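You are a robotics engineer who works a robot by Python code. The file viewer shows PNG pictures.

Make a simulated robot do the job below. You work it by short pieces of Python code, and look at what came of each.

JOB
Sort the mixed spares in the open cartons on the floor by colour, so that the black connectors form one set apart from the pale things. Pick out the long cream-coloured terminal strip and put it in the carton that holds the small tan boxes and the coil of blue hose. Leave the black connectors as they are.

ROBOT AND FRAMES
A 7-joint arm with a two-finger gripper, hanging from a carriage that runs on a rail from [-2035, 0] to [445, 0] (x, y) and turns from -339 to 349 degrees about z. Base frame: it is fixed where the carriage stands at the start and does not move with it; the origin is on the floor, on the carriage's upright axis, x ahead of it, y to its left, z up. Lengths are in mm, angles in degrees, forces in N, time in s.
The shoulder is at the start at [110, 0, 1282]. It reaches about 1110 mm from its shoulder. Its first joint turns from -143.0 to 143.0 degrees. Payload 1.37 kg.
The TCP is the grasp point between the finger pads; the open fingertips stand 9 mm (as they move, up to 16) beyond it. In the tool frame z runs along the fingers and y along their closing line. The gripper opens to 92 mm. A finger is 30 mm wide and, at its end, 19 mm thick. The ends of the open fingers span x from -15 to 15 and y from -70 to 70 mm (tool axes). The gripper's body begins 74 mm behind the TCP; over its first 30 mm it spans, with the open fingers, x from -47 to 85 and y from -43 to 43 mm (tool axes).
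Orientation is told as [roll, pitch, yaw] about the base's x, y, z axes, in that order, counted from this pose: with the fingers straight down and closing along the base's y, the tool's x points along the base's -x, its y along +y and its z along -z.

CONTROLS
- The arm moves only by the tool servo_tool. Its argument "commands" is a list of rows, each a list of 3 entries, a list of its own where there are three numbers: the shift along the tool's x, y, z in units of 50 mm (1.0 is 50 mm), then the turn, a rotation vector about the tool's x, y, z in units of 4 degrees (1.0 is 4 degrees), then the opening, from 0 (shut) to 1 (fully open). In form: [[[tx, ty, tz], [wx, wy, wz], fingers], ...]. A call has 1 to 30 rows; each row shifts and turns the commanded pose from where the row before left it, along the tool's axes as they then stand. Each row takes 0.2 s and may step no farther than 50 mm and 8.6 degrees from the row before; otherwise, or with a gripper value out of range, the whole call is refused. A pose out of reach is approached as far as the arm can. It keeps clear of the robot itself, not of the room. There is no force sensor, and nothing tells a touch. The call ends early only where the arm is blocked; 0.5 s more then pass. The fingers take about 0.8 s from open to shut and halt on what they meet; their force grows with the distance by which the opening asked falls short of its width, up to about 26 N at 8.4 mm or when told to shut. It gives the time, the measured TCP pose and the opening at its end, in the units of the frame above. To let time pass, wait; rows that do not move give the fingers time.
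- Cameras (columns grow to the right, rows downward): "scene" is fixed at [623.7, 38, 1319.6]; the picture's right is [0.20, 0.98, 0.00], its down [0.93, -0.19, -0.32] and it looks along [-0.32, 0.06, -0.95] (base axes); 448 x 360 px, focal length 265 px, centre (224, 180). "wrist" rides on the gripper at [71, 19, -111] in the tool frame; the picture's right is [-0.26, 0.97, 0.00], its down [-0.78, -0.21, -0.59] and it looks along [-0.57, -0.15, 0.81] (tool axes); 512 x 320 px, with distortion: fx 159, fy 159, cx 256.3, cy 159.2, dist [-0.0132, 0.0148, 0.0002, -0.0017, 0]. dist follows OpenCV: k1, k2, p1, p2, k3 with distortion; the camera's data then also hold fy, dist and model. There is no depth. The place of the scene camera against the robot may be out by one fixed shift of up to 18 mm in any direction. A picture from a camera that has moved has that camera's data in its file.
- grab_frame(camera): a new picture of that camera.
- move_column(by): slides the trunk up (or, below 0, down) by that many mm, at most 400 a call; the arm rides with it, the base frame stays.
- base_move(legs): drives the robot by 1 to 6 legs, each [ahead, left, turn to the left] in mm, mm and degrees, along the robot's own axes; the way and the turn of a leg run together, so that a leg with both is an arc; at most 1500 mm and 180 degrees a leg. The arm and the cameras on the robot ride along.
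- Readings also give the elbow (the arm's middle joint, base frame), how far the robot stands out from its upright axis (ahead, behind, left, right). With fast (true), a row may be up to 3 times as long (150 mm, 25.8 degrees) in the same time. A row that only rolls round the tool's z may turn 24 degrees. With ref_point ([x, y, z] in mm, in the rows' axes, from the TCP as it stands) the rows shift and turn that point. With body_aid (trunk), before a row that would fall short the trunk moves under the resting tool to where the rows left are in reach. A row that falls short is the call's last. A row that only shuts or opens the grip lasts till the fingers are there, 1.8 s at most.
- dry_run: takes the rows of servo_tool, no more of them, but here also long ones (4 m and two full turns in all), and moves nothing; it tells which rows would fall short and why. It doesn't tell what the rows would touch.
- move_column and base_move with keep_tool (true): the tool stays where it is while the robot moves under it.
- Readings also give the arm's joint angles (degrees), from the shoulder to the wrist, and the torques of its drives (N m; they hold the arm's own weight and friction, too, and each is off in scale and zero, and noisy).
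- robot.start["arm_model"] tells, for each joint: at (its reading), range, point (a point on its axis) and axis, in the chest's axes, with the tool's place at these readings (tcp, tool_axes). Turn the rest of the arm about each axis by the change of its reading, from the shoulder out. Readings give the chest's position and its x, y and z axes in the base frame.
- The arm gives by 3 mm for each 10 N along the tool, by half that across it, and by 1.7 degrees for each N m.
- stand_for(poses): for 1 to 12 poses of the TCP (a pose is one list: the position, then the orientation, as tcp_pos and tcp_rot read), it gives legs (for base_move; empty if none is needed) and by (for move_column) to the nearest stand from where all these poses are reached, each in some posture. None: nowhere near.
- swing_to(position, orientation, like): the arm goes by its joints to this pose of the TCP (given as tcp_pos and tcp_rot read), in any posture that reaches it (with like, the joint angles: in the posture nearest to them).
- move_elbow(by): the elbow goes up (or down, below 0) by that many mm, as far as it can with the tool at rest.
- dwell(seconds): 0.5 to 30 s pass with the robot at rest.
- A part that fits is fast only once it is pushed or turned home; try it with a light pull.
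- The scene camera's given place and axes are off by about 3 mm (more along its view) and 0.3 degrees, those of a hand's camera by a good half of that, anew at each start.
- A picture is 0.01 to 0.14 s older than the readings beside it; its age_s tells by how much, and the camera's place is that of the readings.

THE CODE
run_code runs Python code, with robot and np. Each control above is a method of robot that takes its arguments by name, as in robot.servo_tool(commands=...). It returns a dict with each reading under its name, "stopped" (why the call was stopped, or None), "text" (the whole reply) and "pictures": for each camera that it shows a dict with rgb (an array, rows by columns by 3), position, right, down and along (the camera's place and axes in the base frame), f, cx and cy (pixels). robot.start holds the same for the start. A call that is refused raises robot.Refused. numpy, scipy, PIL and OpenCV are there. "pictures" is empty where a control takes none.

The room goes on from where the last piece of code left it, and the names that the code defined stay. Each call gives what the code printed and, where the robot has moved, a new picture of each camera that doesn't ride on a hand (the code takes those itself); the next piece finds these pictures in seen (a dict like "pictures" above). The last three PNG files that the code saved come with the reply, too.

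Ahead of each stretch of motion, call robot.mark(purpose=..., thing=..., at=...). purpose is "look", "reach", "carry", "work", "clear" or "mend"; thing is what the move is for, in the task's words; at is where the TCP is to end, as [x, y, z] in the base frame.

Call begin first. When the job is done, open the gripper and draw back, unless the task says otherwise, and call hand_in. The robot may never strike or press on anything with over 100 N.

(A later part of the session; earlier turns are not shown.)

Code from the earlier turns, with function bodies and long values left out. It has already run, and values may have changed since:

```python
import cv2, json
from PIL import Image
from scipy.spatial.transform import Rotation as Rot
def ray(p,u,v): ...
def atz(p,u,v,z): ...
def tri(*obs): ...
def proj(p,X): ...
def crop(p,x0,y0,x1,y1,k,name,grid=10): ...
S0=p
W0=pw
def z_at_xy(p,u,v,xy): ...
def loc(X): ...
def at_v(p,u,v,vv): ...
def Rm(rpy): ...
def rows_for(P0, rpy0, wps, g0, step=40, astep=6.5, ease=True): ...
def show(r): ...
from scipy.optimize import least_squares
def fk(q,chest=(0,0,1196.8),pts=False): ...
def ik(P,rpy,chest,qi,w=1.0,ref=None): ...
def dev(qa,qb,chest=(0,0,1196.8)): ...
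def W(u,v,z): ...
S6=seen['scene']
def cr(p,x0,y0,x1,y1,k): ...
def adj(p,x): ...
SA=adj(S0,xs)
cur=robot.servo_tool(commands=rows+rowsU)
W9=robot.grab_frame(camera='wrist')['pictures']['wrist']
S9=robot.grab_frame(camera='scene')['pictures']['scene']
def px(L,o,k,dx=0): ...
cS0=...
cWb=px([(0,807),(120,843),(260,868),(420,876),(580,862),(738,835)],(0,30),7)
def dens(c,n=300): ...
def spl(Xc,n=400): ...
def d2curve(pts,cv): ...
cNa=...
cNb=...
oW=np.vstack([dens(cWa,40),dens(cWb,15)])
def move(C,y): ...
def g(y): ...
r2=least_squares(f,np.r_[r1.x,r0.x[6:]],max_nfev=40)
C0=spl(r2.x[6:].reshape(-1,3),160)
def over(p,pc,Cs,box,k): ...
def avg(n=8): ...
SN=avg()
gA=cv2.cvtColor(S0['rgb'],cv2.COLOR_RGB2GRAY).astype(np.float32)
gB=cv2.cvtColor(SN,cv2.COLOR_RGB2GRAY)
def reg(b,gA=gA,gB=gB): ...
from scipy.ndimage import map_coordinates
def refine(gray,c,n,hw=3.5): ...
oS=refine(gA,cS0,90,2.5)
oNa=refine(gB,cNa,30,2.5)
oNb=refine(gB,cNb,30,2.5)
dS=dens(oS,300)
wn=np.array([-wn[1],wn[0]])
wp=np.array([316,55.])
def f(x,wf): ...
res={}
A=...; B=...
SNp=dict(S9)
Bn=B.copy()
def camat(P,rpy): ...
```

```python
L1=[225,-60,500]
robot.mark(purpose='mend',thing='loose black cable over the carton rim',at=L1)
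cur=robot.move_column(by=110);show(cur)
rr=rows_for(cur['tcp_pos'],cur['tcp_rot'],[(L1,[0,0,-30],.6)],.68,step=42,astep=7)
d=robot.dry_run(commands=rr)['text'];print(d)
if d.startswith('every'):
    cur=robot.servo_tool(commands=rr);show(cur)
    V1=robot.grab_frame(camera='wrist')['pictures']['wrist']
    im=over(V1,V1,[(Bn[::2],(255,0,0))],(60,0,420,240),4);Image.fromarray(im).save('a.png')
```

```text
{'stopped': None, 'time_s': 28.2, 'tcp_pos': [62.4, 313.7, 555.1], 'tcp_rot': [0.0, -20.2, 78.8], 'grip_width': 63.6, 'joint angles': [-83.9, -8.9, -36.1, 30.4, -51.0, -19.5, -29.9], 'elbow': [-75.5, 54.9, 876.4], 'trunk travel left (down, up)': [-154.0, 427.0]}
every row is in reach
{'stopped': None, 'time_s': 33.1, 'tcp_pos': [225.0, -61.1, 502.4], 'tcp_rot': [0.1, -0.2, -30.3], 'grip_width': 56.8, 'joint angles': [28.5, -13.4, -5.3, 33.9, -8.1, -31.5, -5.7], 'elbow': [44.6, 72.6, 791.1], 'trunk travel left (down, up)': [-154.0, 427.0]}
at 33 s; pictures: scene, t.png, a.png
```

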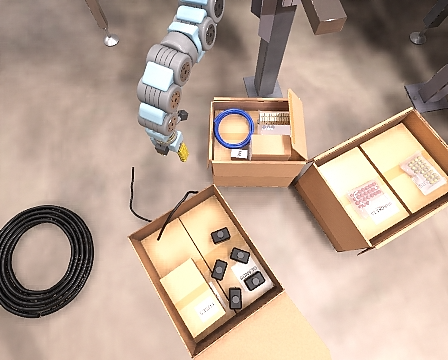

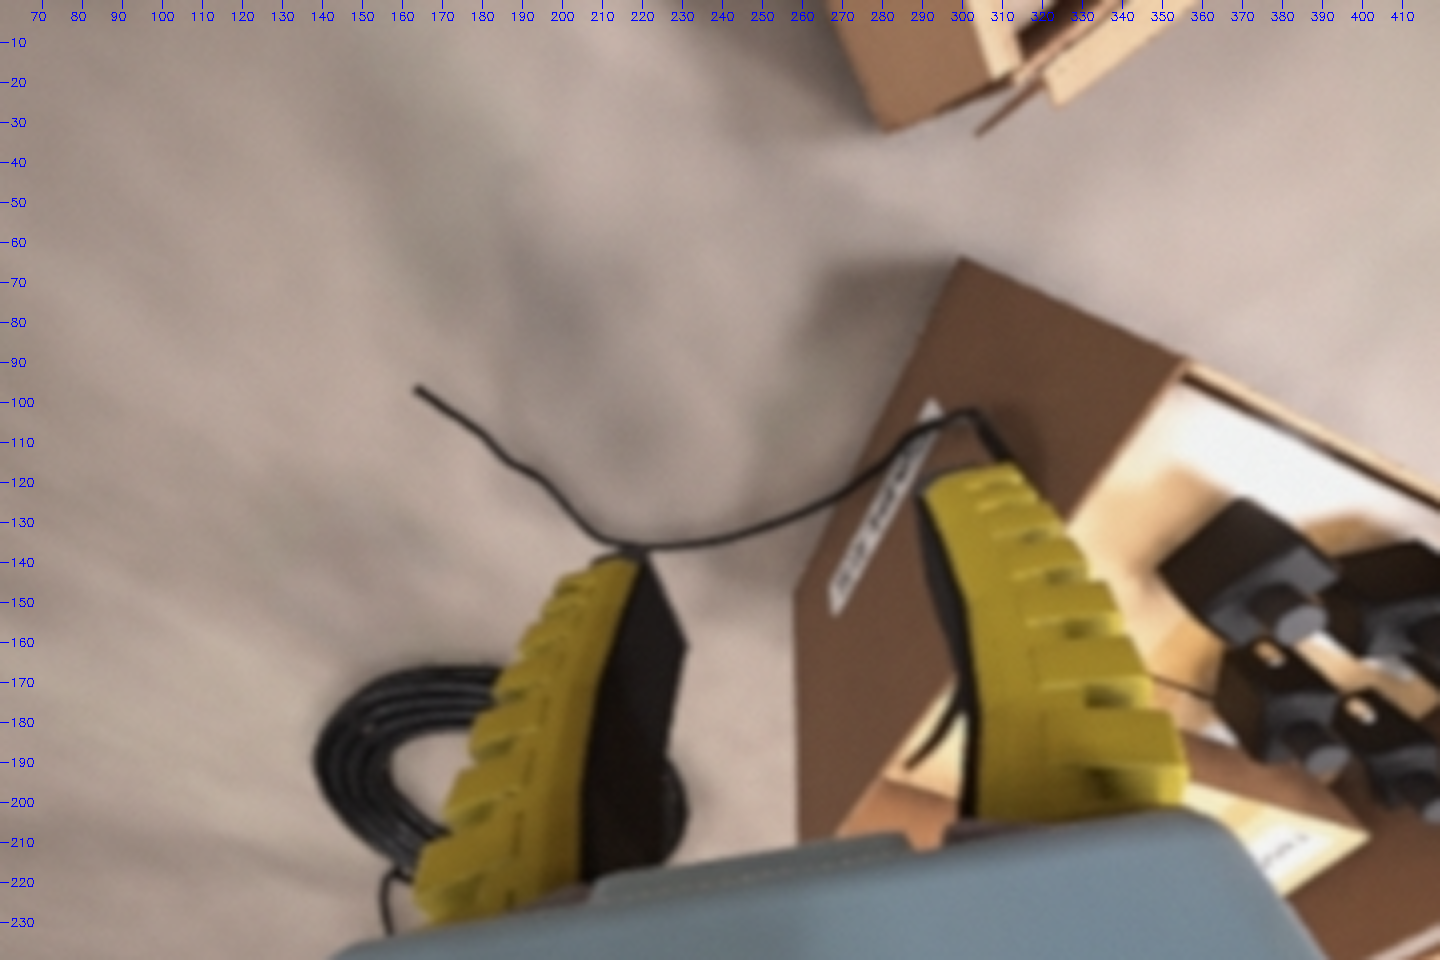

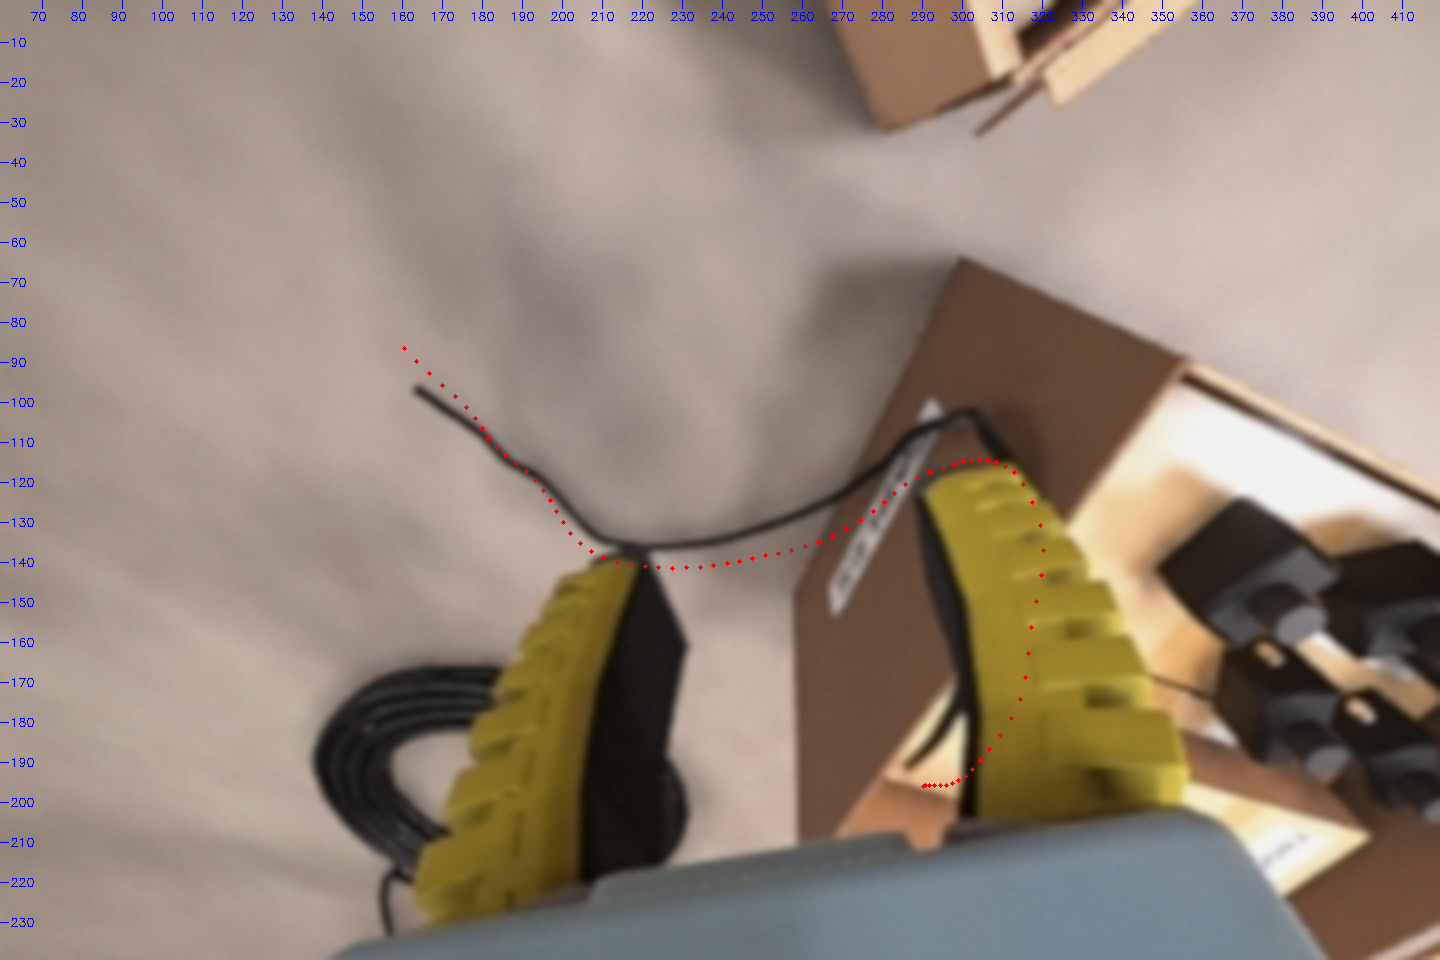

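```python
gV=cv2.cvtColor(V1['rgb'],cv2.COLOR_RGB2GRAY).astype(np.float32)
cVa=px([(415,388),(480,432),(510,462),(545,482),(590,532),(620,544),(690,547),(760,528),(840,495),(880,467),(915,435),(965,413),(977,420),(1003,458)],(60,0),4)
cVb=px([(960,700),(940,737),(908,768)],(60,0),4)
print('end',tri((SA,*cNa[0]),(V1,*cVa[0])),'tip',tri((SA,*cNb[-1]),(V1,*cVb[-1])))
print('B rim',tri((SA,213.5,183.7),(V1,355.5,90)),'B bottom',atz(V1,299.7,63.5,0),'A bottom',atz(V1,257.5,147,0))
oVa=dens(cVa,45);oVb=dens(cVb,6)
def f(x):
    Xc=x[6:].reshape(-1,3);C=spl(Xc,160);a=proj(SA,C);b=proj(W0,C)
    r=[d2curve(oS,a)/.3,d2curve(oW,b)/1.0,(a[0]-cS0[0])/.5,(a[-1]-cS0[-1])/.5,(b[-1]-cWb[-1])/.7,d2curve(a[::3],dS)/.4]
    r.append((np.diff(Xc,3,axis=0)/14).ravel());sg=np.linalg.norm(np.diff(Xc,axis=0),axis=1);r.append(np.diff(sg)/2);r.append(np.minimum(C[::3,2]-4,0)/1)
    N=move(C,x[:6]);n=proj(SA,N);m=proj(V1,N)
    r+=[d2curve(oNa,n[:80])/.3,d2curve(oNb,n[60:])/.3,(n[0]-cNa[0])/.5,(n[-1]-cNb[-1])/.5,np.minimum(N[::3,2]-4,0)/1]
    r+=[d2curve(oVa,m[:130])/.6,d2curve(oVb,m[120:])/.6,(m[0]-cVa[0])/.7,(m[-1]-cVb[-1])/.7]
    return np.concatenate(r)
rr_=least_squares(f,res[0.5].x,max_nfev=50)
A=spl(rr_.x[6:].reshape(-1,3),160);B=move(A,rr_.x[:6])
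print(rr_.x[:6].round(1),round(rr_.cost,1),A.mean(0).round(),B.mean(0).round(),np.linalg.norm(rr_.x[3:6]).round())
print(np.hstack([A,B,((B[:,:2]-wp)@wn)[:,None]])[np.r_[0:160:8,159]].round().astype(int))
Image.fromarray(np.hstack([over(S0,SA,[(A,(255,0,0))],(100,155,220,260),7),over(SNp,SA,[(B,(255,0,0))],(100,155,220,260),7)])).save('a.png')
Image.fromarray(over(V1,V1,[(B[::2],(255,0,0))],(150,70,350,210),6)).save('b.png')
Image.fromarray(over(W0,W0,[(A,(255,0,0))],(0,30,130,180),6)).save('c.png')
```

```text
end (array([  58.2, -318.8,   76.8]), [0.4, 0.4]) tip (array([ 471.1, -187.1,  307.1]), [0.5, 0.5])
B rim (array([317.4,  55.6, 365.6]), [0.0, 0.0]) B bottom [316.50689891  55.40253051   0.        ] A bottom [ 445.74982302 -274.83979552    0.        ]
[ 20.7 -17.8 -18.  -17.3 -20.2 -32.1] 532.2 [ 280. -190.  184.] [ 298. -197.  160.] 42.0
[[  92 -413  108   42 -318   57 -393]
 [ 115 -403   70   75 -335   30 -368]
 [ 146 -390   39  114 -350   13 -338]
 [ 180 -369   17  159 -358    3 -299]
 [ 225 -353   14  204 -366   15 -261]
 [ 264 -327   11  250 -365   24 -217]
 [ 284 -281    9  292 -337   22 -168]
 [ 292 -230   24  324 -294   29 -122]
 [ 291 -181   52  343 -244   45  -86]
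 [ 288 -140   95  354 -194   75  -57]
 [ 282 -104  145  357 -143  111  -35]
 [ 268  -76  200  349  -94  150  -25]
 [ 256  -58  259  335  -52  195  -22]
 [ 256  -61  321  319  -31  250  -29]
 [ 265  -58  380  313  -11  307  -27]
 [ 307  -78  414  327  -34  357  -23]
 [ 354  -91  416  357  -65  381   -7]
 [ 394 -101  388  389 -103  373    9]
 [ 425 -106  348  420 -136  351   26]
 [ 441 -109  300  443 -164  315   36]
 [ 469 -106  267  475 -186  296   58]]
at 33 s; pictures: b.png, t.png, c.png
```

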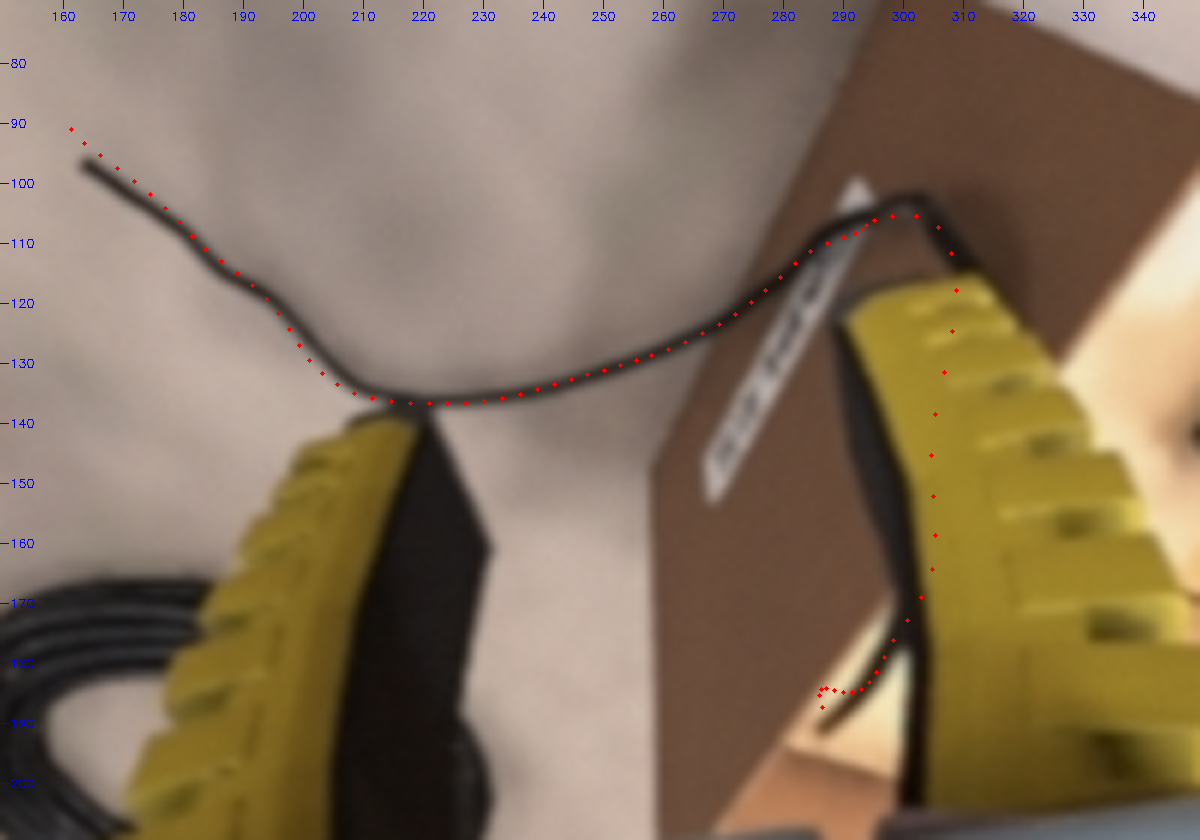

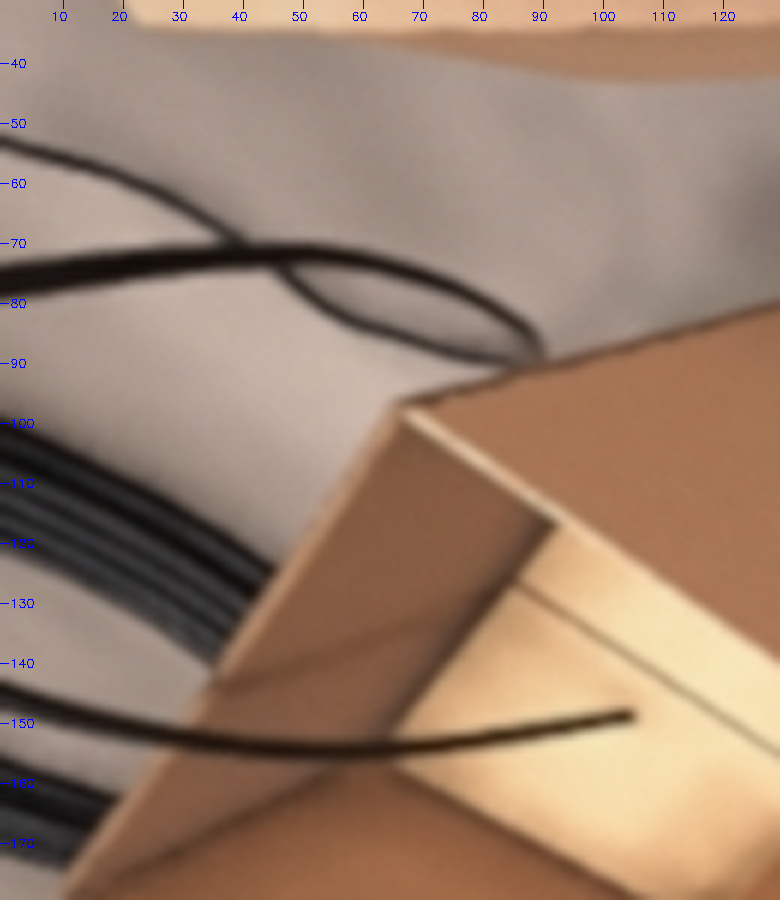

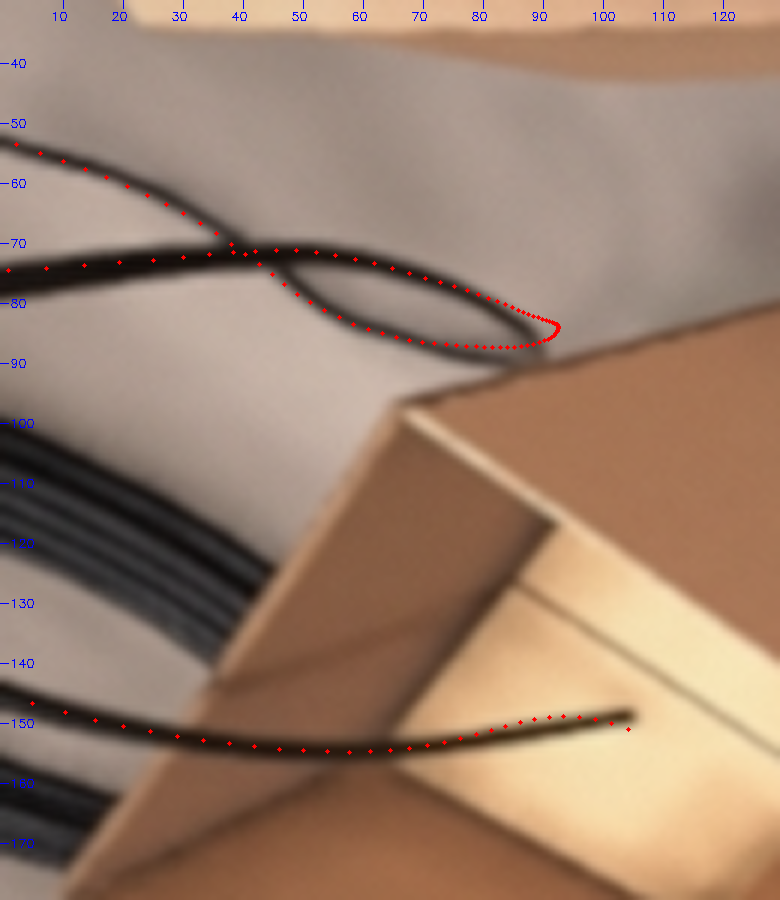

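```python
oVa=refine(gV,cVa,60,2.5);oVa=oVa[(np.abs(oVa[:,0]-218)>7)&(oVa[:,0]<309)]
def poly(Xc,n=160): return spl(Xc,n)
def f(x,sm=16):
    Xc=x[6:].reshape(-1,3);C=spl(Xc,200);a=proj(SA,C);b=proj(W0,C)
    r=[d2curve(oS,a)/.3,d2curve(oW,b)/1.0,(a[0]-cS0[0])/.5,(a[-1]-cS0[-1])/.5,(b[-1]-cWb[-1])/.7,d2curve(a[::3],dS)/.4]
    r.append((np.diff(Xc,3,axis=0)/sm).ravel());sg=np.linalg.norm(np.diff(Xc,axis=0),axis=1);r.append(np.diff(sg)/3)
    N=move(C,x[:6]);n=proj(SA,N);m=proj(V1,N)
    r+=[d2curve(oNa,n[:100])/.3,d2curve(oNb,n[75:])/.3,(n[0]-cNa[0])/.5,(n[-1]-cNb[-1])/.5]
    r+=[d2curve(oVa,m[:165])/.6,d2curve(oVb,m[150:])/.6,(m[0]-cVa[0])/.7,(m[-1]-cVb[-1])/.7]
    return np.concatenate(r)
import time;t0=time.time()
rq=least_squares(f,np.r_[rr_.x[:6],dens(A,30).ravel()],max_nfev=60,x_scale=np.r_[np.ones(3),np.ones(3)*.3,np.ones(90)]);print(time.time()-t0,rq.nfev)
A=spl(rq.x[6:].reshape(-1,3),160);B=move(A,rq.x[:6])
print(rq.x[:6].round(1),round(rq.cost,1),len(rq.fun),A.mean(0).round(),B.mean(0).round(),np.linalg.norm(rq.x[3:6]).round())
print(np.hstack([A,((A[:,:2]-wp)@wn)[:,None],B,((B[:,:2]-wp)@wn)[:,None]])[np.r_[0:160:6,159]].round().astype(int))
Image.fromarray(over(V1,V1,[(B[::2],(255,0,0))],(150,70,350,210),6)).save('b.png')
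Image.fromarray(over(W0,W0,[(A,(255,0,0))],(0,30,130,180),6)).save('c.png')
Image.fromarray(np.hstack([over(S0,SA,[(A,(255,0,0))],(100,155,220,260),7),over(SNp,SA,[(B,(255,0,0))],(100,155,220,260),7)])).save('a.png')
import os;os.remove('/tmp/t.png')
```

```text
51.442471981048584 44
[ 20.8 -16.9 -16.8 -17.4 -20.7 -32. ] 545.8 455 [ 279. -181.  187.] [ 301. -187.  163.] 42.0
[[  90 -414  105 -384   42 -320   53 -394]
 [ 113 -404   78 -359   72 -332   37 -370]
 [ 136 -393   53 -333  103 -343   22 -345]
 [ 161 -383   26 -307  135 -356    7 -321]
 [ 191 -364   13 -272  173 -360    4 -287]
 [ 231 -350   14 -230  211 -366   19 -254]
 [ 265 -327   13 -190  251 -364   28 -216]
 [ 283 -290   13 -159  287 -342   28 -174]
 [ 290 -249   18 -137  314 -310   28 -137]
 [ 292 -209   31 -121  334 -274   34 -106]
 [ 290 -176   56 -110  346 -237   49  -81]
 [ 289 -147   86 -100  354 -202   70  -60]
 [ 286 -122  119  -94  357 -168   94  -45]
 [ 282 -100  153  -90  357 -136  118  -33]
 [ 272  -81  185  -91  352 -104  140  -25]
 [ 263  -69  220  -96  343  -77  165  -24]
 [ 255  -59  256  -99  334  -52  192  -23]
 [ 256  -55  295  -97  327  -35  227  -23]
 [ 257  -61  334  -98  315  -26  263  -31]
 [ 263  -59  375  -91  311  -11  302  -29]
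 [ 292  -70  398  -69  321  -25  337  -25]
 [ 323  -90  409  -48  332  -51  363  -25]
 [ 359  -90  414  -14  359  -66  382   -5]
 [ 390 -100  391   11  384  -96  376    7]
 [ 417 -105  360   34  410 -125  361   20]
 [ 436 -108  321   50  433 -150  333   32]
 [ 451 -109  279   64  454 -174  302   43]
 [ 470 -107  265   83  474 -186  297   57]]
at 33 s; pictures: b.png, c.png, a.png
```

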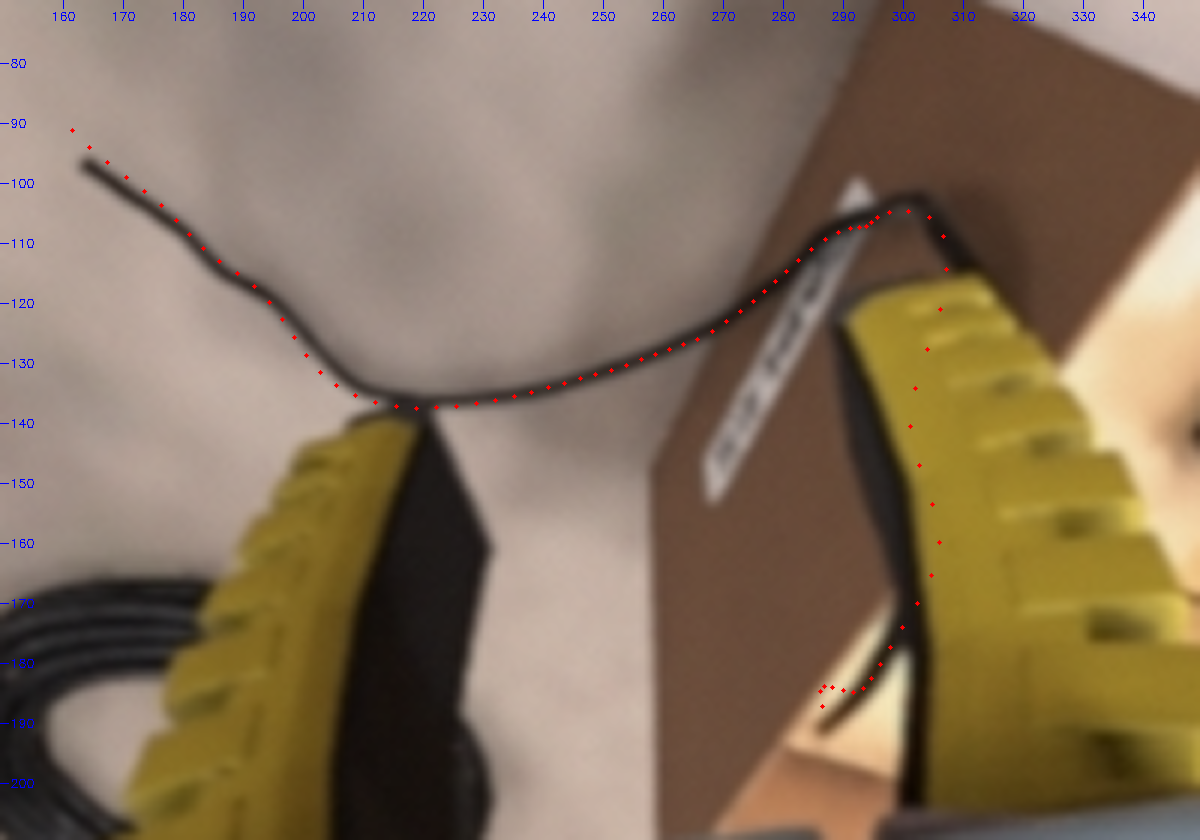

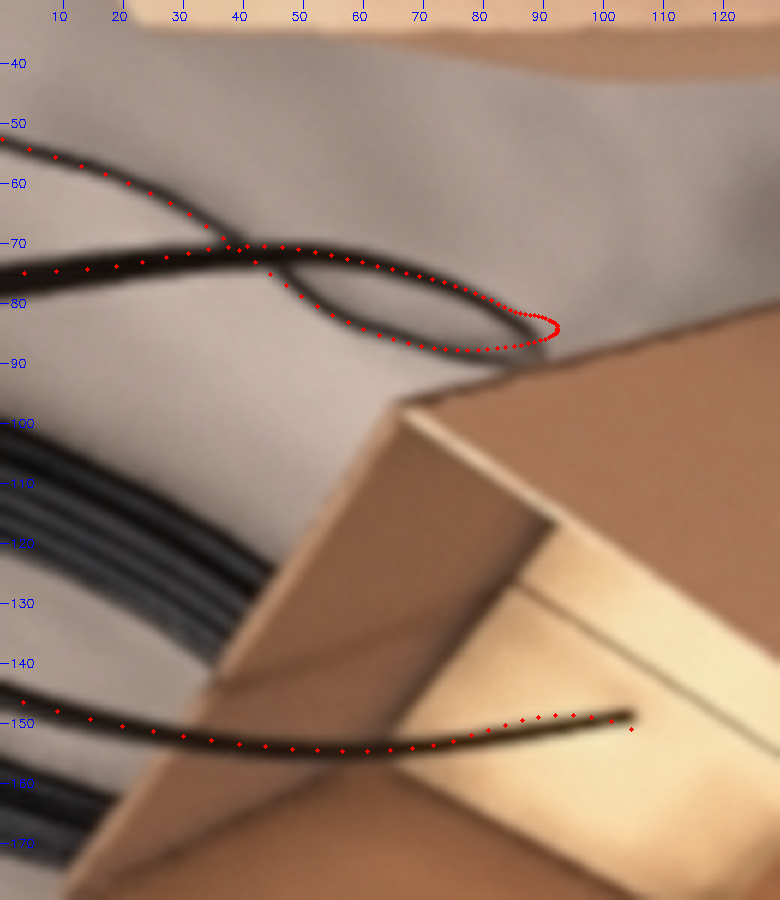

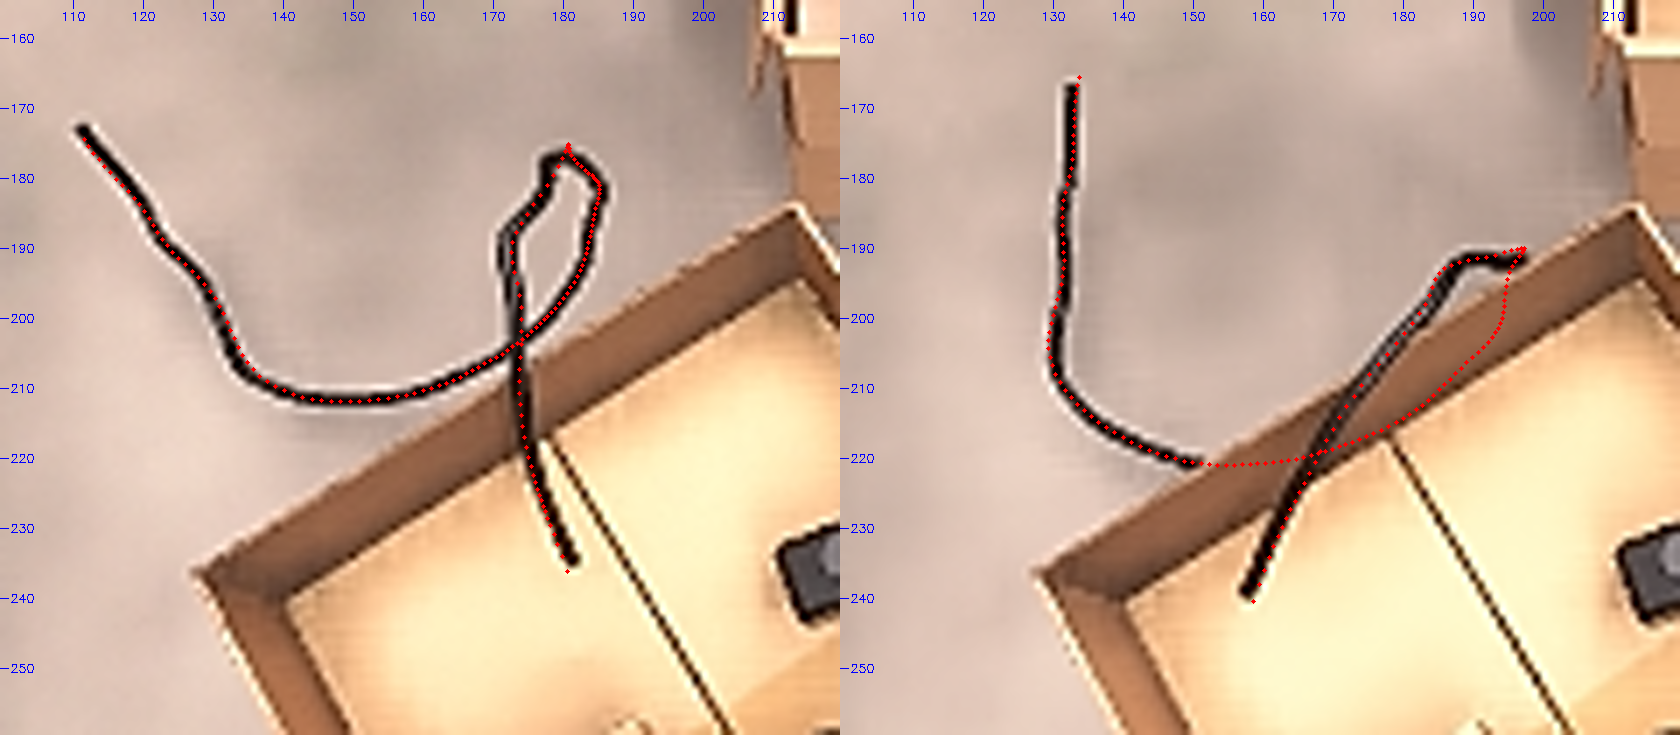

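```python
Au=dens(A,120);Bu=move(Au,rq.x[:6]);cA=Au.mean(0);body=(Au-cA)/1000
Ib=np.mean([(p_@p_)*np.eye(3)-np.outer(p_,p_) for p_ in body],0);Ii=np.linalg.inv(Ib)
n3=np.r_[wn,0];w0=np.r_[wp,0]/1000
def sim(Rs,cs,mu=0.7,T=1.6,dt=5e-4,damp=1.5,zin=.245):
    R=Rs.copy();c=cs/1000.;v=np.zeros_like(c);w=np.zeros_like(c);S=np.zeros((len(c),len(body),3));k=8000.;rad=.0045
    for it in range(int(T/dt)):
        r=np.einsum('bij,pj->bpi',R,body);X=r+c[:,None]
        s=(X-w0)@n3;z=X[...,2]
        dx=s-np.clip(s,0,.005);dz=z-np.minimum(z,.367);dw=np.hypot(dx,dz)+1e-9
        nw=dx[...,None]/dw[...,None]*n3+dz[...,None]/dw[...,None]*np.array([0,0,1.])
        df=np.where(s>.0025,z-zin,z);usew=dw<df
        pen=rad-np.where(usew,dw,df);bi,pi=np.nonzero(pen>0)
        nn=np.where(usew[bi,pi][:,None],nw[bi,pi],[0,0,1.]);rr=r[bi,pi]
        V=v[bi]+np.cross(w[bi],rr);vn=(V*nn).sum(1);Fn=np.maximum(k*pen[bi,pi]-30*vn,0)
        Vt=V-vn[:,None]*nn;s_=S[bi,pi]+Vt*dt;s_-=(s_*nn).sum(1)[:,None]*nn
        Ft=-k*s_-30*Vt;mag=np.linalg.norm(Ft,axis=1)+1e-12;sc=np.minimum(1,mu*Fn/mag);Ft*=sc[:,None]
        ms=np.linalg.norm(s_,axis=1)+1e-12;s_*=np.minimum(1,mu*Fn/k/ms)[:,None]
        S[:]=0;S[bi,pi]=s_
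        Fc=Ft+Fn[:,None]*nn;F=np.zeros_like(c);M=np.zeros_like(c);np.add.at(F,bi,Fc);np.add.at(M,bi,np.cross(rr,Fc))
        v+=dt*(F+[0,0,-9.81]-damp*v);w+=dt*(np.einsum('bij,jk,blk,bl->bi',R,Ii,R,M)-damp*w)
        c=c+dt*v;R=Rot.from_rotvec(w*dt).as_matrix()@R
    return R,c*1000
y=rq.x[:6];cB=Bu.mean(0)
Rs=np.array([Rot.from_rotvec(np.radians(y[3:]*t)).as_matrix() for t in (0,.25,.5,.75,1)]);cs=np.array([cA+(cB-cA)*t for t in (0,.25,.5,.75,1)])
for mu in (0.4,0.7,1.0):
    t0=time.time();R,c=sim(Rs,cs,mu)
    print('mu',mu,round(time.time()-t0,1))
    for Ri,ci in zip(R,c):
        rv=np.degrees(Rot.from_matrix(Ri).as_rotvec());print('  ',rv.round(),np.linalg.norm(rv).round(),(ci-cA).round(),np.linalg.norm(ci-cA).round())
print('present',y[3:].round(),(cB-cA).round())
```

```text
mu 0.4 2.8
   [-12. -10. -13.] 20.0 [  9.  20. -32.] 39.0
   [-12.  -9. -14.] 20.0 [ 14.   7. -33.] 36.0
   [-12.  -9. -16.] 22.0 [ 14.   2. -33.] 36.0
   [-12.  -9. -16.] 22.0 [ 13.   3. -33.] 35.0
   [-12.  -9. -17.] 23.0 [ 10.   6. -32.] 34.0
mu 0.7 2.9
   [-14. -13. -17.] 26.0 [  7.  25. -31.] 40.0
   [-13. -10. -15.] 22.0 [ 12.   8. -32.] 35.0
   [-12.  -9. -16.] 22.0 [ 16.   3. -33.] 36.0
   [-12.  -9. -16.] 22.0 [ 12.   5. -33.] 35.0
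   [-12.  -9. -17.] 23.0 [ 10.   6. -32.] 34.0
mu 1.0 3.4
   [-12. -10. -13.] 20.0 [  2.  26. -30.] 40.0
   [-13. -10. -16.] 22.0 [ 14.   7. -32.] 36.0
   [-12.  -9. -15.] 21.0 [ 16.   4. -33.] 37.0
   [-12.  -9. -16.] 22.0 [ 13.   5. -33.] 36.0
   [-12.  -9. -17.] 23.0 [ 10.   6. -32.] 34.0
present [-17. -21. -32.] [ 22.  -8. -24.]
at 33 s; pictures: none, as the robot has not moved
```

```python
dV=dens(np.vstack([cVa]),400);dVb=dens(cVb,60)
def epi(pa,ca,pb,cb):
    Rb=[ray(pb,*s_) for s_ in cb]
    for w_ in ca:
        o2,d2=ray(pa,*w_);es=[]
        for o1,d1 in Rb:
            n=np.cross(d1,d2);es.append((o2-o1)@n/np.linalg.norm(n))
        es=np.array(es);idx=np.where(es[:-1]*es[1:]<=0)[0]
        print(w_.round(1),[tri((pb,*cb[i]),(pa,*w_))[0].round().tolist() for i in idx], round(np.abs(es).min(),1))
epi(SA,oNa[::2],V1,dV);print()
epi(SA,oNb[::2],V1,np.vstack([dV[300:],dVb]))
SN2=avg();g2=cv2.cvtColor(SN2,cv2.COLOR_RGB2GRAY);g6=cv2.cvtColor(S6['rgb'],cv2.COLOR_RGB2GRAY).astype(np.float32)
print(reg((122,160,142,180),g6,g2),reg((150,228,170,246),g6,g2))
```

```text
[132.8 166.8] [] 0.4
[132.5 171.3] [[73.0, -328.0, 58.0]] 0.2
[132.5 175.8] [[92.0, -334.0, 44.0]] 0.0
[132.4 180.4] [[112.0, -340.0, 33.0]] 0.3
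[131.4 184.8] [[129.0, -351.0, 20.0]] 0.3
[131.5 189.3] [[153.0, -353.0, 17.0]] 0.1
[131.7 193.9] [[171.0, -359.0, 1.0]] 0.5
[131.3 198.4] [[194.0, -364.0, -3.0]] 0.3
[130.4 202.8] [[213.0, -374.0, -13.0]] 0.0
[130.5 207.4] [[242.0, -370.0, 6.0]] 0.5
[132.9 211.3] [[266.0, -359.0, 10.0]] 0.0
[136.  214.7] [[286.0, -345.0, 10.0]] 0.0
[139.9 217. ] [[302.0, -325.0, 16.0]] 0.5
[144.1 218.8] [[318.0, -304.0, 26.0]] 0.1
[148.3 220.4] [[330.0, -283.0, 28.0]] 0.7

[197.4 191.6] [[311.0, -13.0, 283.0], [317.0, -12.0, 302.0]] 0.0
[192.8 191.7] [[305.0, -32.0, 275.0], [321.0, -20.0, 327.0]] 0.3
[188.4 192.1] [[303.0, -49.0, 274.0], [320.0, -28.0, 331.0]] 0.2
[185.6 195.6] [[310.0, -65.0, 256.0], [327.0, -35.0, 320.0]] 0.2
[183.4 199.6] [[318.0, -79.0, 231.0], [336.0, -42.0, 304.0]] 0.1
[179.6 202.4] [[341.0, -50.0, 298.0]] 15.2
[177.4 206.3] [[350.0, -56.0, 285.0]] 8.3
[174.  209.6] [[388.0, -101.0, 374.0]] 0.0
[171.1 213. ] [[398.0, -114.0, 370.0]] 0.1
[168.8 217. ] [[409.0, -125.0, 363.0]] 0.2
[167.  221.2] [[420.0, -135.0, 353.0]] 0.2
[164.2 224.9] [[430.0, -148.0, 345.0]] 0.4
[162.3 229. ] [[442.0, -159.0, 334.0]] 0.4
[160.4 233.1] [[453.0, -170.0, 324.0]] 0.1
[158.5 237.2] [[465.0, -181.0, 312.0]] 0.3
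(array([0.02, 0.04], dtype=float32), 0.992) (array([-0.02,  0.02], dtype=float32), 1.0)
at 33 s; pictures: none, as the robot has not moved
```

```python
def kabsch(P,Q):
    pc,qc=P.mean(0),Q.mean(0);R,_=Rot.align_vectors(Q-qc,P-pc);return R,pc,qc
NC=22
from scipy.interpolate import CubicSpline
Mb=CubicSpline(np.linspace(0,1,NC),np.eye(NC))(np.linspace(0,1,130))
def f(x):
    Xa=x[:NC*3].reshape(-1,3);Xb=x[NC*3:].reshape(-1,3);C=Mb@Xa;N=Mb@Xb
    a=proj(SA,C);b=proj(W0,C);n=proj(SA,N);m=proj(V1,N)
    r=[d2curve(oS,a)/.35,d2curve(oW[:40],b[:100])/.7,d2curve(oW[40:],b[90:])/.7,(a[0]-cS0[0])/.5,(a[-1]-cS0[-1])/.5,(b[-1]-cWb[-1])/.7,d2curve(a[::3],oS)/.4]
    r+=[d2curve(oNa,n[:65])/.3,d2curve(oNb,n[50:])/.3,(n[0]-cNa[0])/.5,(n[-1]-cNb[-1])/.5]
    r+=[d2curve(oVa,m[:105])/.5,d2curve(oVb,m[100:])/.6,(m[0]-cVa[0])/.7,(m[-1]-cVb[-1])/.7]
    sa=np.linalg.norm(np.diff(Xa,axis=0),axis=1);sb=np.linalg.norm(np.diff(Xb,axis=0),axis=1)
    r+=[np.diff(sa)/2,(sa-sb)/1.5,(np.diff(Xa,3,axis=0)/18).ravel(),(np.diff(Xb,3,axis=0)/18).ravel()]
    R,pc,qc=kabsch(Xa,Xb);D=R.apply(Xa-pc)+qc-Xb
    r+=[(D/25).ravel(),(np.diff(D,2,axis=0)/4).ravel(),np.minimum(C[::3,2]-4,0),np.minimum(N[::3,2]-4,0),np.maximum((N[45:92:3,:2]-wp)@wn+4,0)/2]
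    return np.concatenate(r)
t0=time.time();rf=least_squares(f,np.r_[dens(A,NC).ravel(),dens(B,NC).ravel()],max_nfev=40);print(time.time()-t0,rf.cost)
A2=Mb@rf.x[:NC*3].reshape(-1,3);B2=Mb@rf.x[NC*3:].reshape(-1,3)
R,pc,qc=kabsch(A2,B2);print(np.degrees(R.as_rotvec()).round(1),np.degrees(R.magnitude()),(qc-pc).round(),np.linalg.norm(R.apply(A2-pc)+qc-B2,axis=1)[::10].round())
print(np.hstack([A2,((A2[:,:2]-wp)@wn)[:,None],B2,((B2[:,:2]-wp)@wn)[:,None]])[np.r_[0:130:5,129]].round().astype(int))
Image.fromarray(over(V1,V1,[(B2[::2],(255,0,0))],(150,70,350,210),6)).save('b.png')
Image.fromarray(over(W0,W0,[(A2,(255,0,0))],(0,30,130,180),6)).save('c.png')
Image.fromarray(np.hstack([over(S0,SA,[(A2,(255,0,0))],(100,155,220,260),7),over(SNp,SA,[(B2,(255,0,0))],(100,155,220,260),7)])).save('a.png')
os.remove('/tmp/t.png')
```

```text
35.30677676200867 85.23399008243983
[-16.1 -20.5 -29. ] 38.980166806242515 [ 29.   5. -28.] [21. 15.  7.  7. 13. 12.  9.  6.  5.  7.  5.  7. 20.]
[[  86 -414  112 -388   57 -320   75 -380]
 [ 110 -401   78 -360   91 -332   49 -353]
 [ 138 -392   46 -331  125 -346   27 -327]
 [ 168 -378   19 -298  162 -356    9 -295]
 [ 204 -364    5 -259  203 -364    3 -261]
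 [ 244 -351    4 -217  243 -368   10 -225]
 [ 271 -319    9 -180  280 -348   14 -183]
 [ 286 -280   21 -152  309 -317   20 -145]
 [ 295 -241   38 -129  331 -281   30 -111]
 [ 298 -204   58 -113  347 -243   43  -82]
 [ 296 -168   82 -101  357 -204   59  -58]
 [ 293 -137  110  -93  363 -168   79  -39]
 [ 287 -112  141  -89  364 -134  101  -26]
 [ 278  -89  172  -89  360 -101  123  -18]
 [ 266  -74  205  -94  350  -72  147  -16]
 [ 258  -63  241  -98  340  -48  175  -16]
 [ 257  -55  277  -96  335  -28  206  -13]
 [ 258  -56  314  -96  326  -16  239  -17]
 [ 261  -65  350  -96  316  -11  275  -25]
 [ 277  -70  379  -82  319  -12  309  -22]
 [ 303  -78  404  -61  327  -22  343  -18]
 [ 331  -91  420  -40  335  -42  371  -19]
 [ 368  -94  408   -7  362  -68  379   -3]
 [ 401 -102  380   21  389 -102  374    9]
 [ 427 -106  343   44  417 -135  357   23]
 [ 449 -105  298   64  447 -164  330   40]
 [ 465 -104  262   79  471 -187  308   53]]
at 33 s; pictures: b.png, c.png, a.png
```

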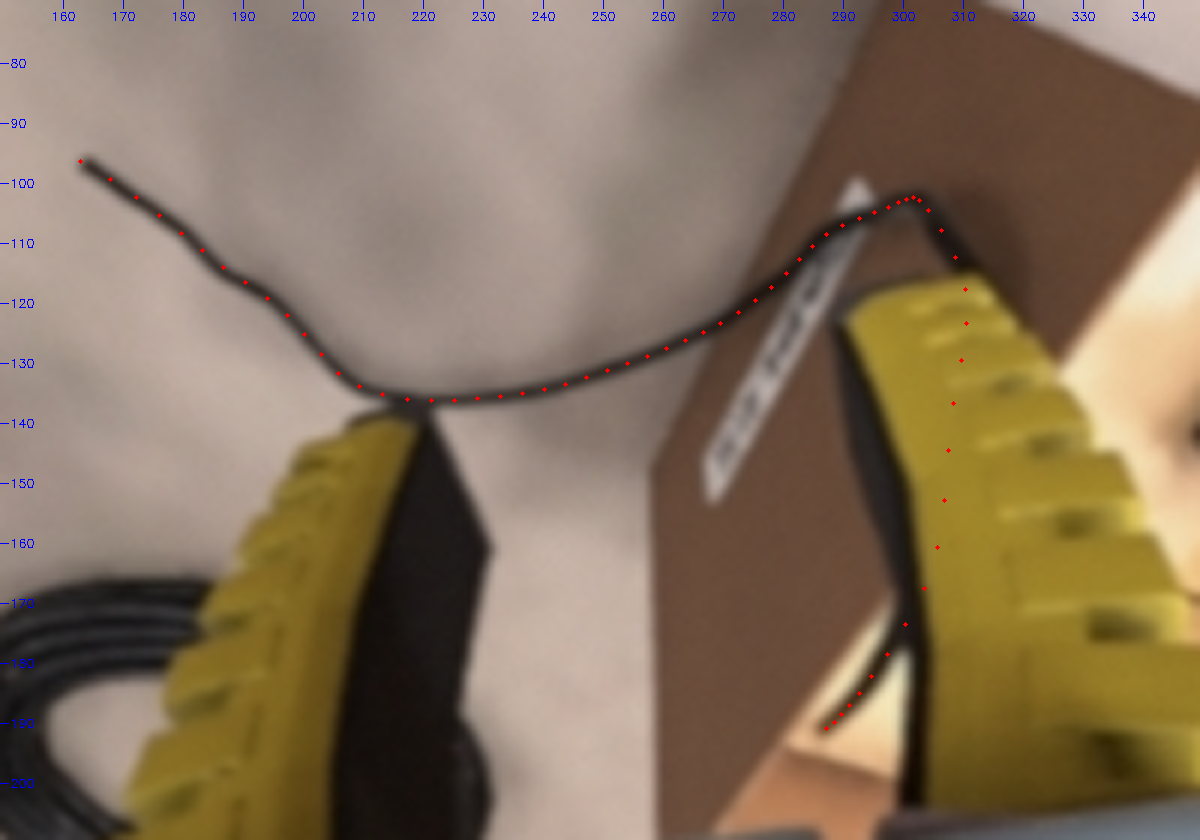

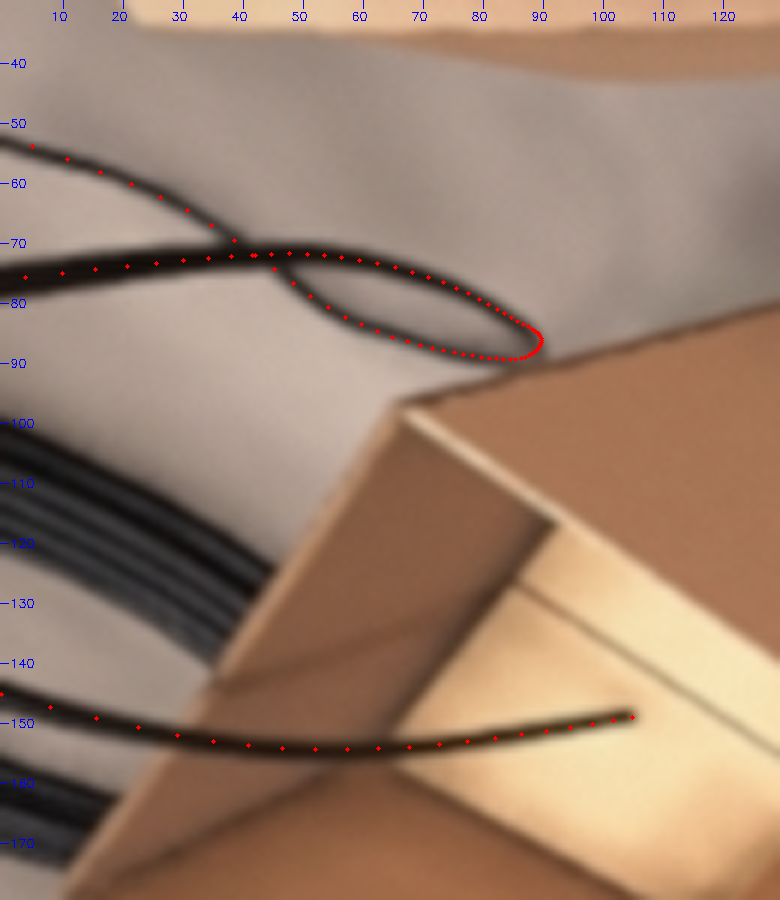

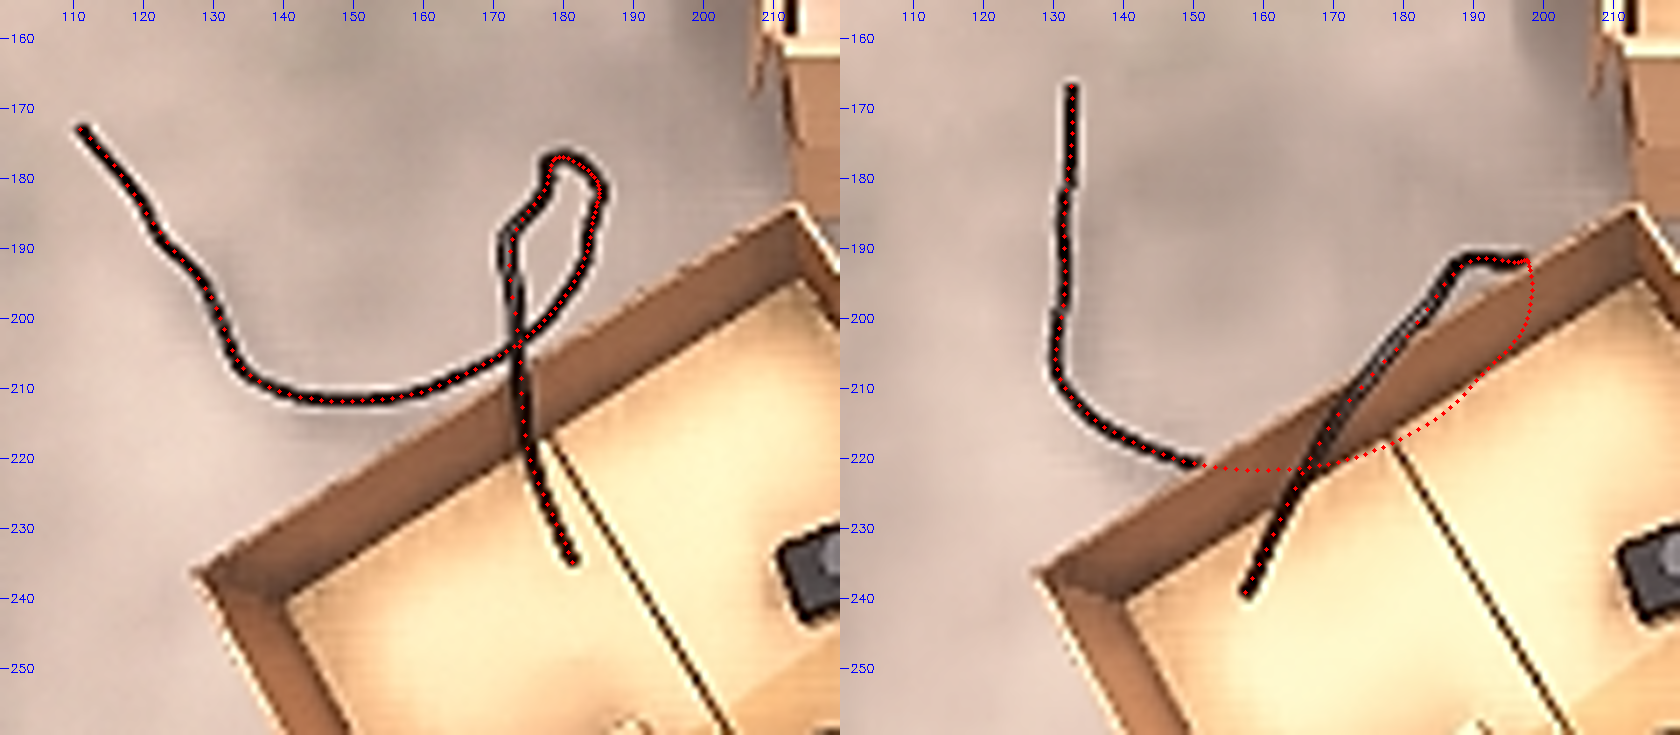

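```python
Au=dens(A2,130);Bu=dens(B2,130);RAB,cA,cB=kabsch(Au,Bu)
body=RAB.inv().apply(Bu-cB)/1000
Ib=np.mean([(p_@p_)*np.eye(3)-np.outer(p_,p_) for p_ in body],0);Ii=np.linalg.inv(Ib)
rv0=RAB.as_rotvec();ts=(0,.25,.5,.6,.75,1)
Rs=np.array([Rot.from_rotvec(rv0*t).as_matrix() for t in ts]);cs=np.array([cA+(cB-cA)*t for t in ts])
for mu in (0.3,0.6,1.0):
    R,c=sim(Rs,cs,mu,T=2.0)
    print('mu',mu)
    for t,Ri,ci in zip(ts,R,c):
        rv=np.degrees(Rot.from_matrix(Ri).as_rotvec());X=body*1000@Ri.T+ci;dd=np.linalg.norm(X-Au,axis=1)
        print('  ',t,rv.round(),np.linalg.norm(rv).round(),(ci-cA).round(),np.linalg.norm(ci-cA).round(),'mean/max',dd.mean().round(),dd.max().round(),'tip',X[-1].round())
dd=np.linalg.norm(Bu-Au,axis=1);print('present',np.degrees(rv0).round(),(cB-cA).round(),dd.mean(),dd.max())
```

```text
mu 0.3
   0 [-17. -20. -29.] 39.0 [ 23.  12. -29.] 39.0 mean/max 67.0 117.0 tip [ 467. -175.  303.]
   0.25 [-17. -20. -28.] 38.0 [ 26.   6. -29.] 40.0 mean/max 66.0 114.0 tip [ 471. -178.  302.]
   0.5 [-16. -18. -25.] 35.0 [ 27.   4. -30.] 41.0 mean/max 63.0 109.0 tip [ 478. -177.  294.]
   0.6 [-16. -18. -25.] 34.0 [ 27.   3. -30.] 40.0 mean/max 62.0 108.0 tip [ 479. -177.  293.]
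   0.75 [-15. -17. -24.] 33.0 [ 26.   5. -30.] 40.0 mean/max 61.0 107.0 tip [ 480. -174.  291.]
   1 [-16. -18. -25.] 35.0 [ 25.   6. -30.] 39.0 mean/max 62.0 109.0 tip [ 476. -176.  294.]
mu 0.6
   0 [-15. -17. -24.] 33.0 [ 16.  28. -30.] 44.0 mean/max 61.0 117.0 tip [ 469. -151.  292.]
   0.25 [-14. -14. -20.] 28.0 [ 20.  23. -31.] 43.0 mean/max 56.0 108.0 tip [ 481. -148.  280.]
   0.5 [-15. -16. -22.] 31.0 [ 24.  10. -30.] 40.0 mean/max 58.0 106.0 tip [ 481. -164.  287.]
   0.6 [-15. -16. -23.] 32.0 [ 26.   7. -30.] 40.0 mean/max 60.0 107.0 tip [ 481. -170.  289.]
   0.75 [-15. -16. -22.] 31.0 [ 25.   8. -30.] 40.0 mean/max 58.0 105.0 tip [ 481. -168.  287.]
   1 [-16. -17. -25.] 34.0 [ 25.   7. -30.] 40.0 mean/max 62.0 109.0 tip [ 477. -174.  293.]
mu 1.0
   0 [-16. -17. -24.] 33.0 [ 17.  27. -30.] 44.0 mean/max 61.0 116.0 tip [ 469. -152.  292.]
   0.25 [-15. -15. -22.] 31.0 [ 22.  18. -30.] 42.0 mean/max 58.0 109.0 tip [ 479. -157.  286.]
   0.5 [-15. -16. -22.] 31.0 [ 25.  10. -30.] 40.0 mean/max 58.0 105.0 tip [ 481. -165.  287.]
   0.6 [-15. -16. -23.] 32.0 [ 25.   8. -30.] 40.0 mean/max 59.0 106.0 tip [ 481. -169.  288.]
   0.75 [-15. -16. -23.] 32.0 [ 25.   8. -30.] 40.0 mean/max 59.0 106.0 tip [ 480. -169.  288.]
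   1 [-15. -17. -24.] 33.0 [ 24.   8. -30.] 39.0 mean/max 61.0 108.0 tip [ 478. -172.  291.]
present [-16. -20. -29.] [ 27.   3. -25.] 65.54166354904561 108.81999457886145
at 33 s; pictures: none, as the robot has not moved
```

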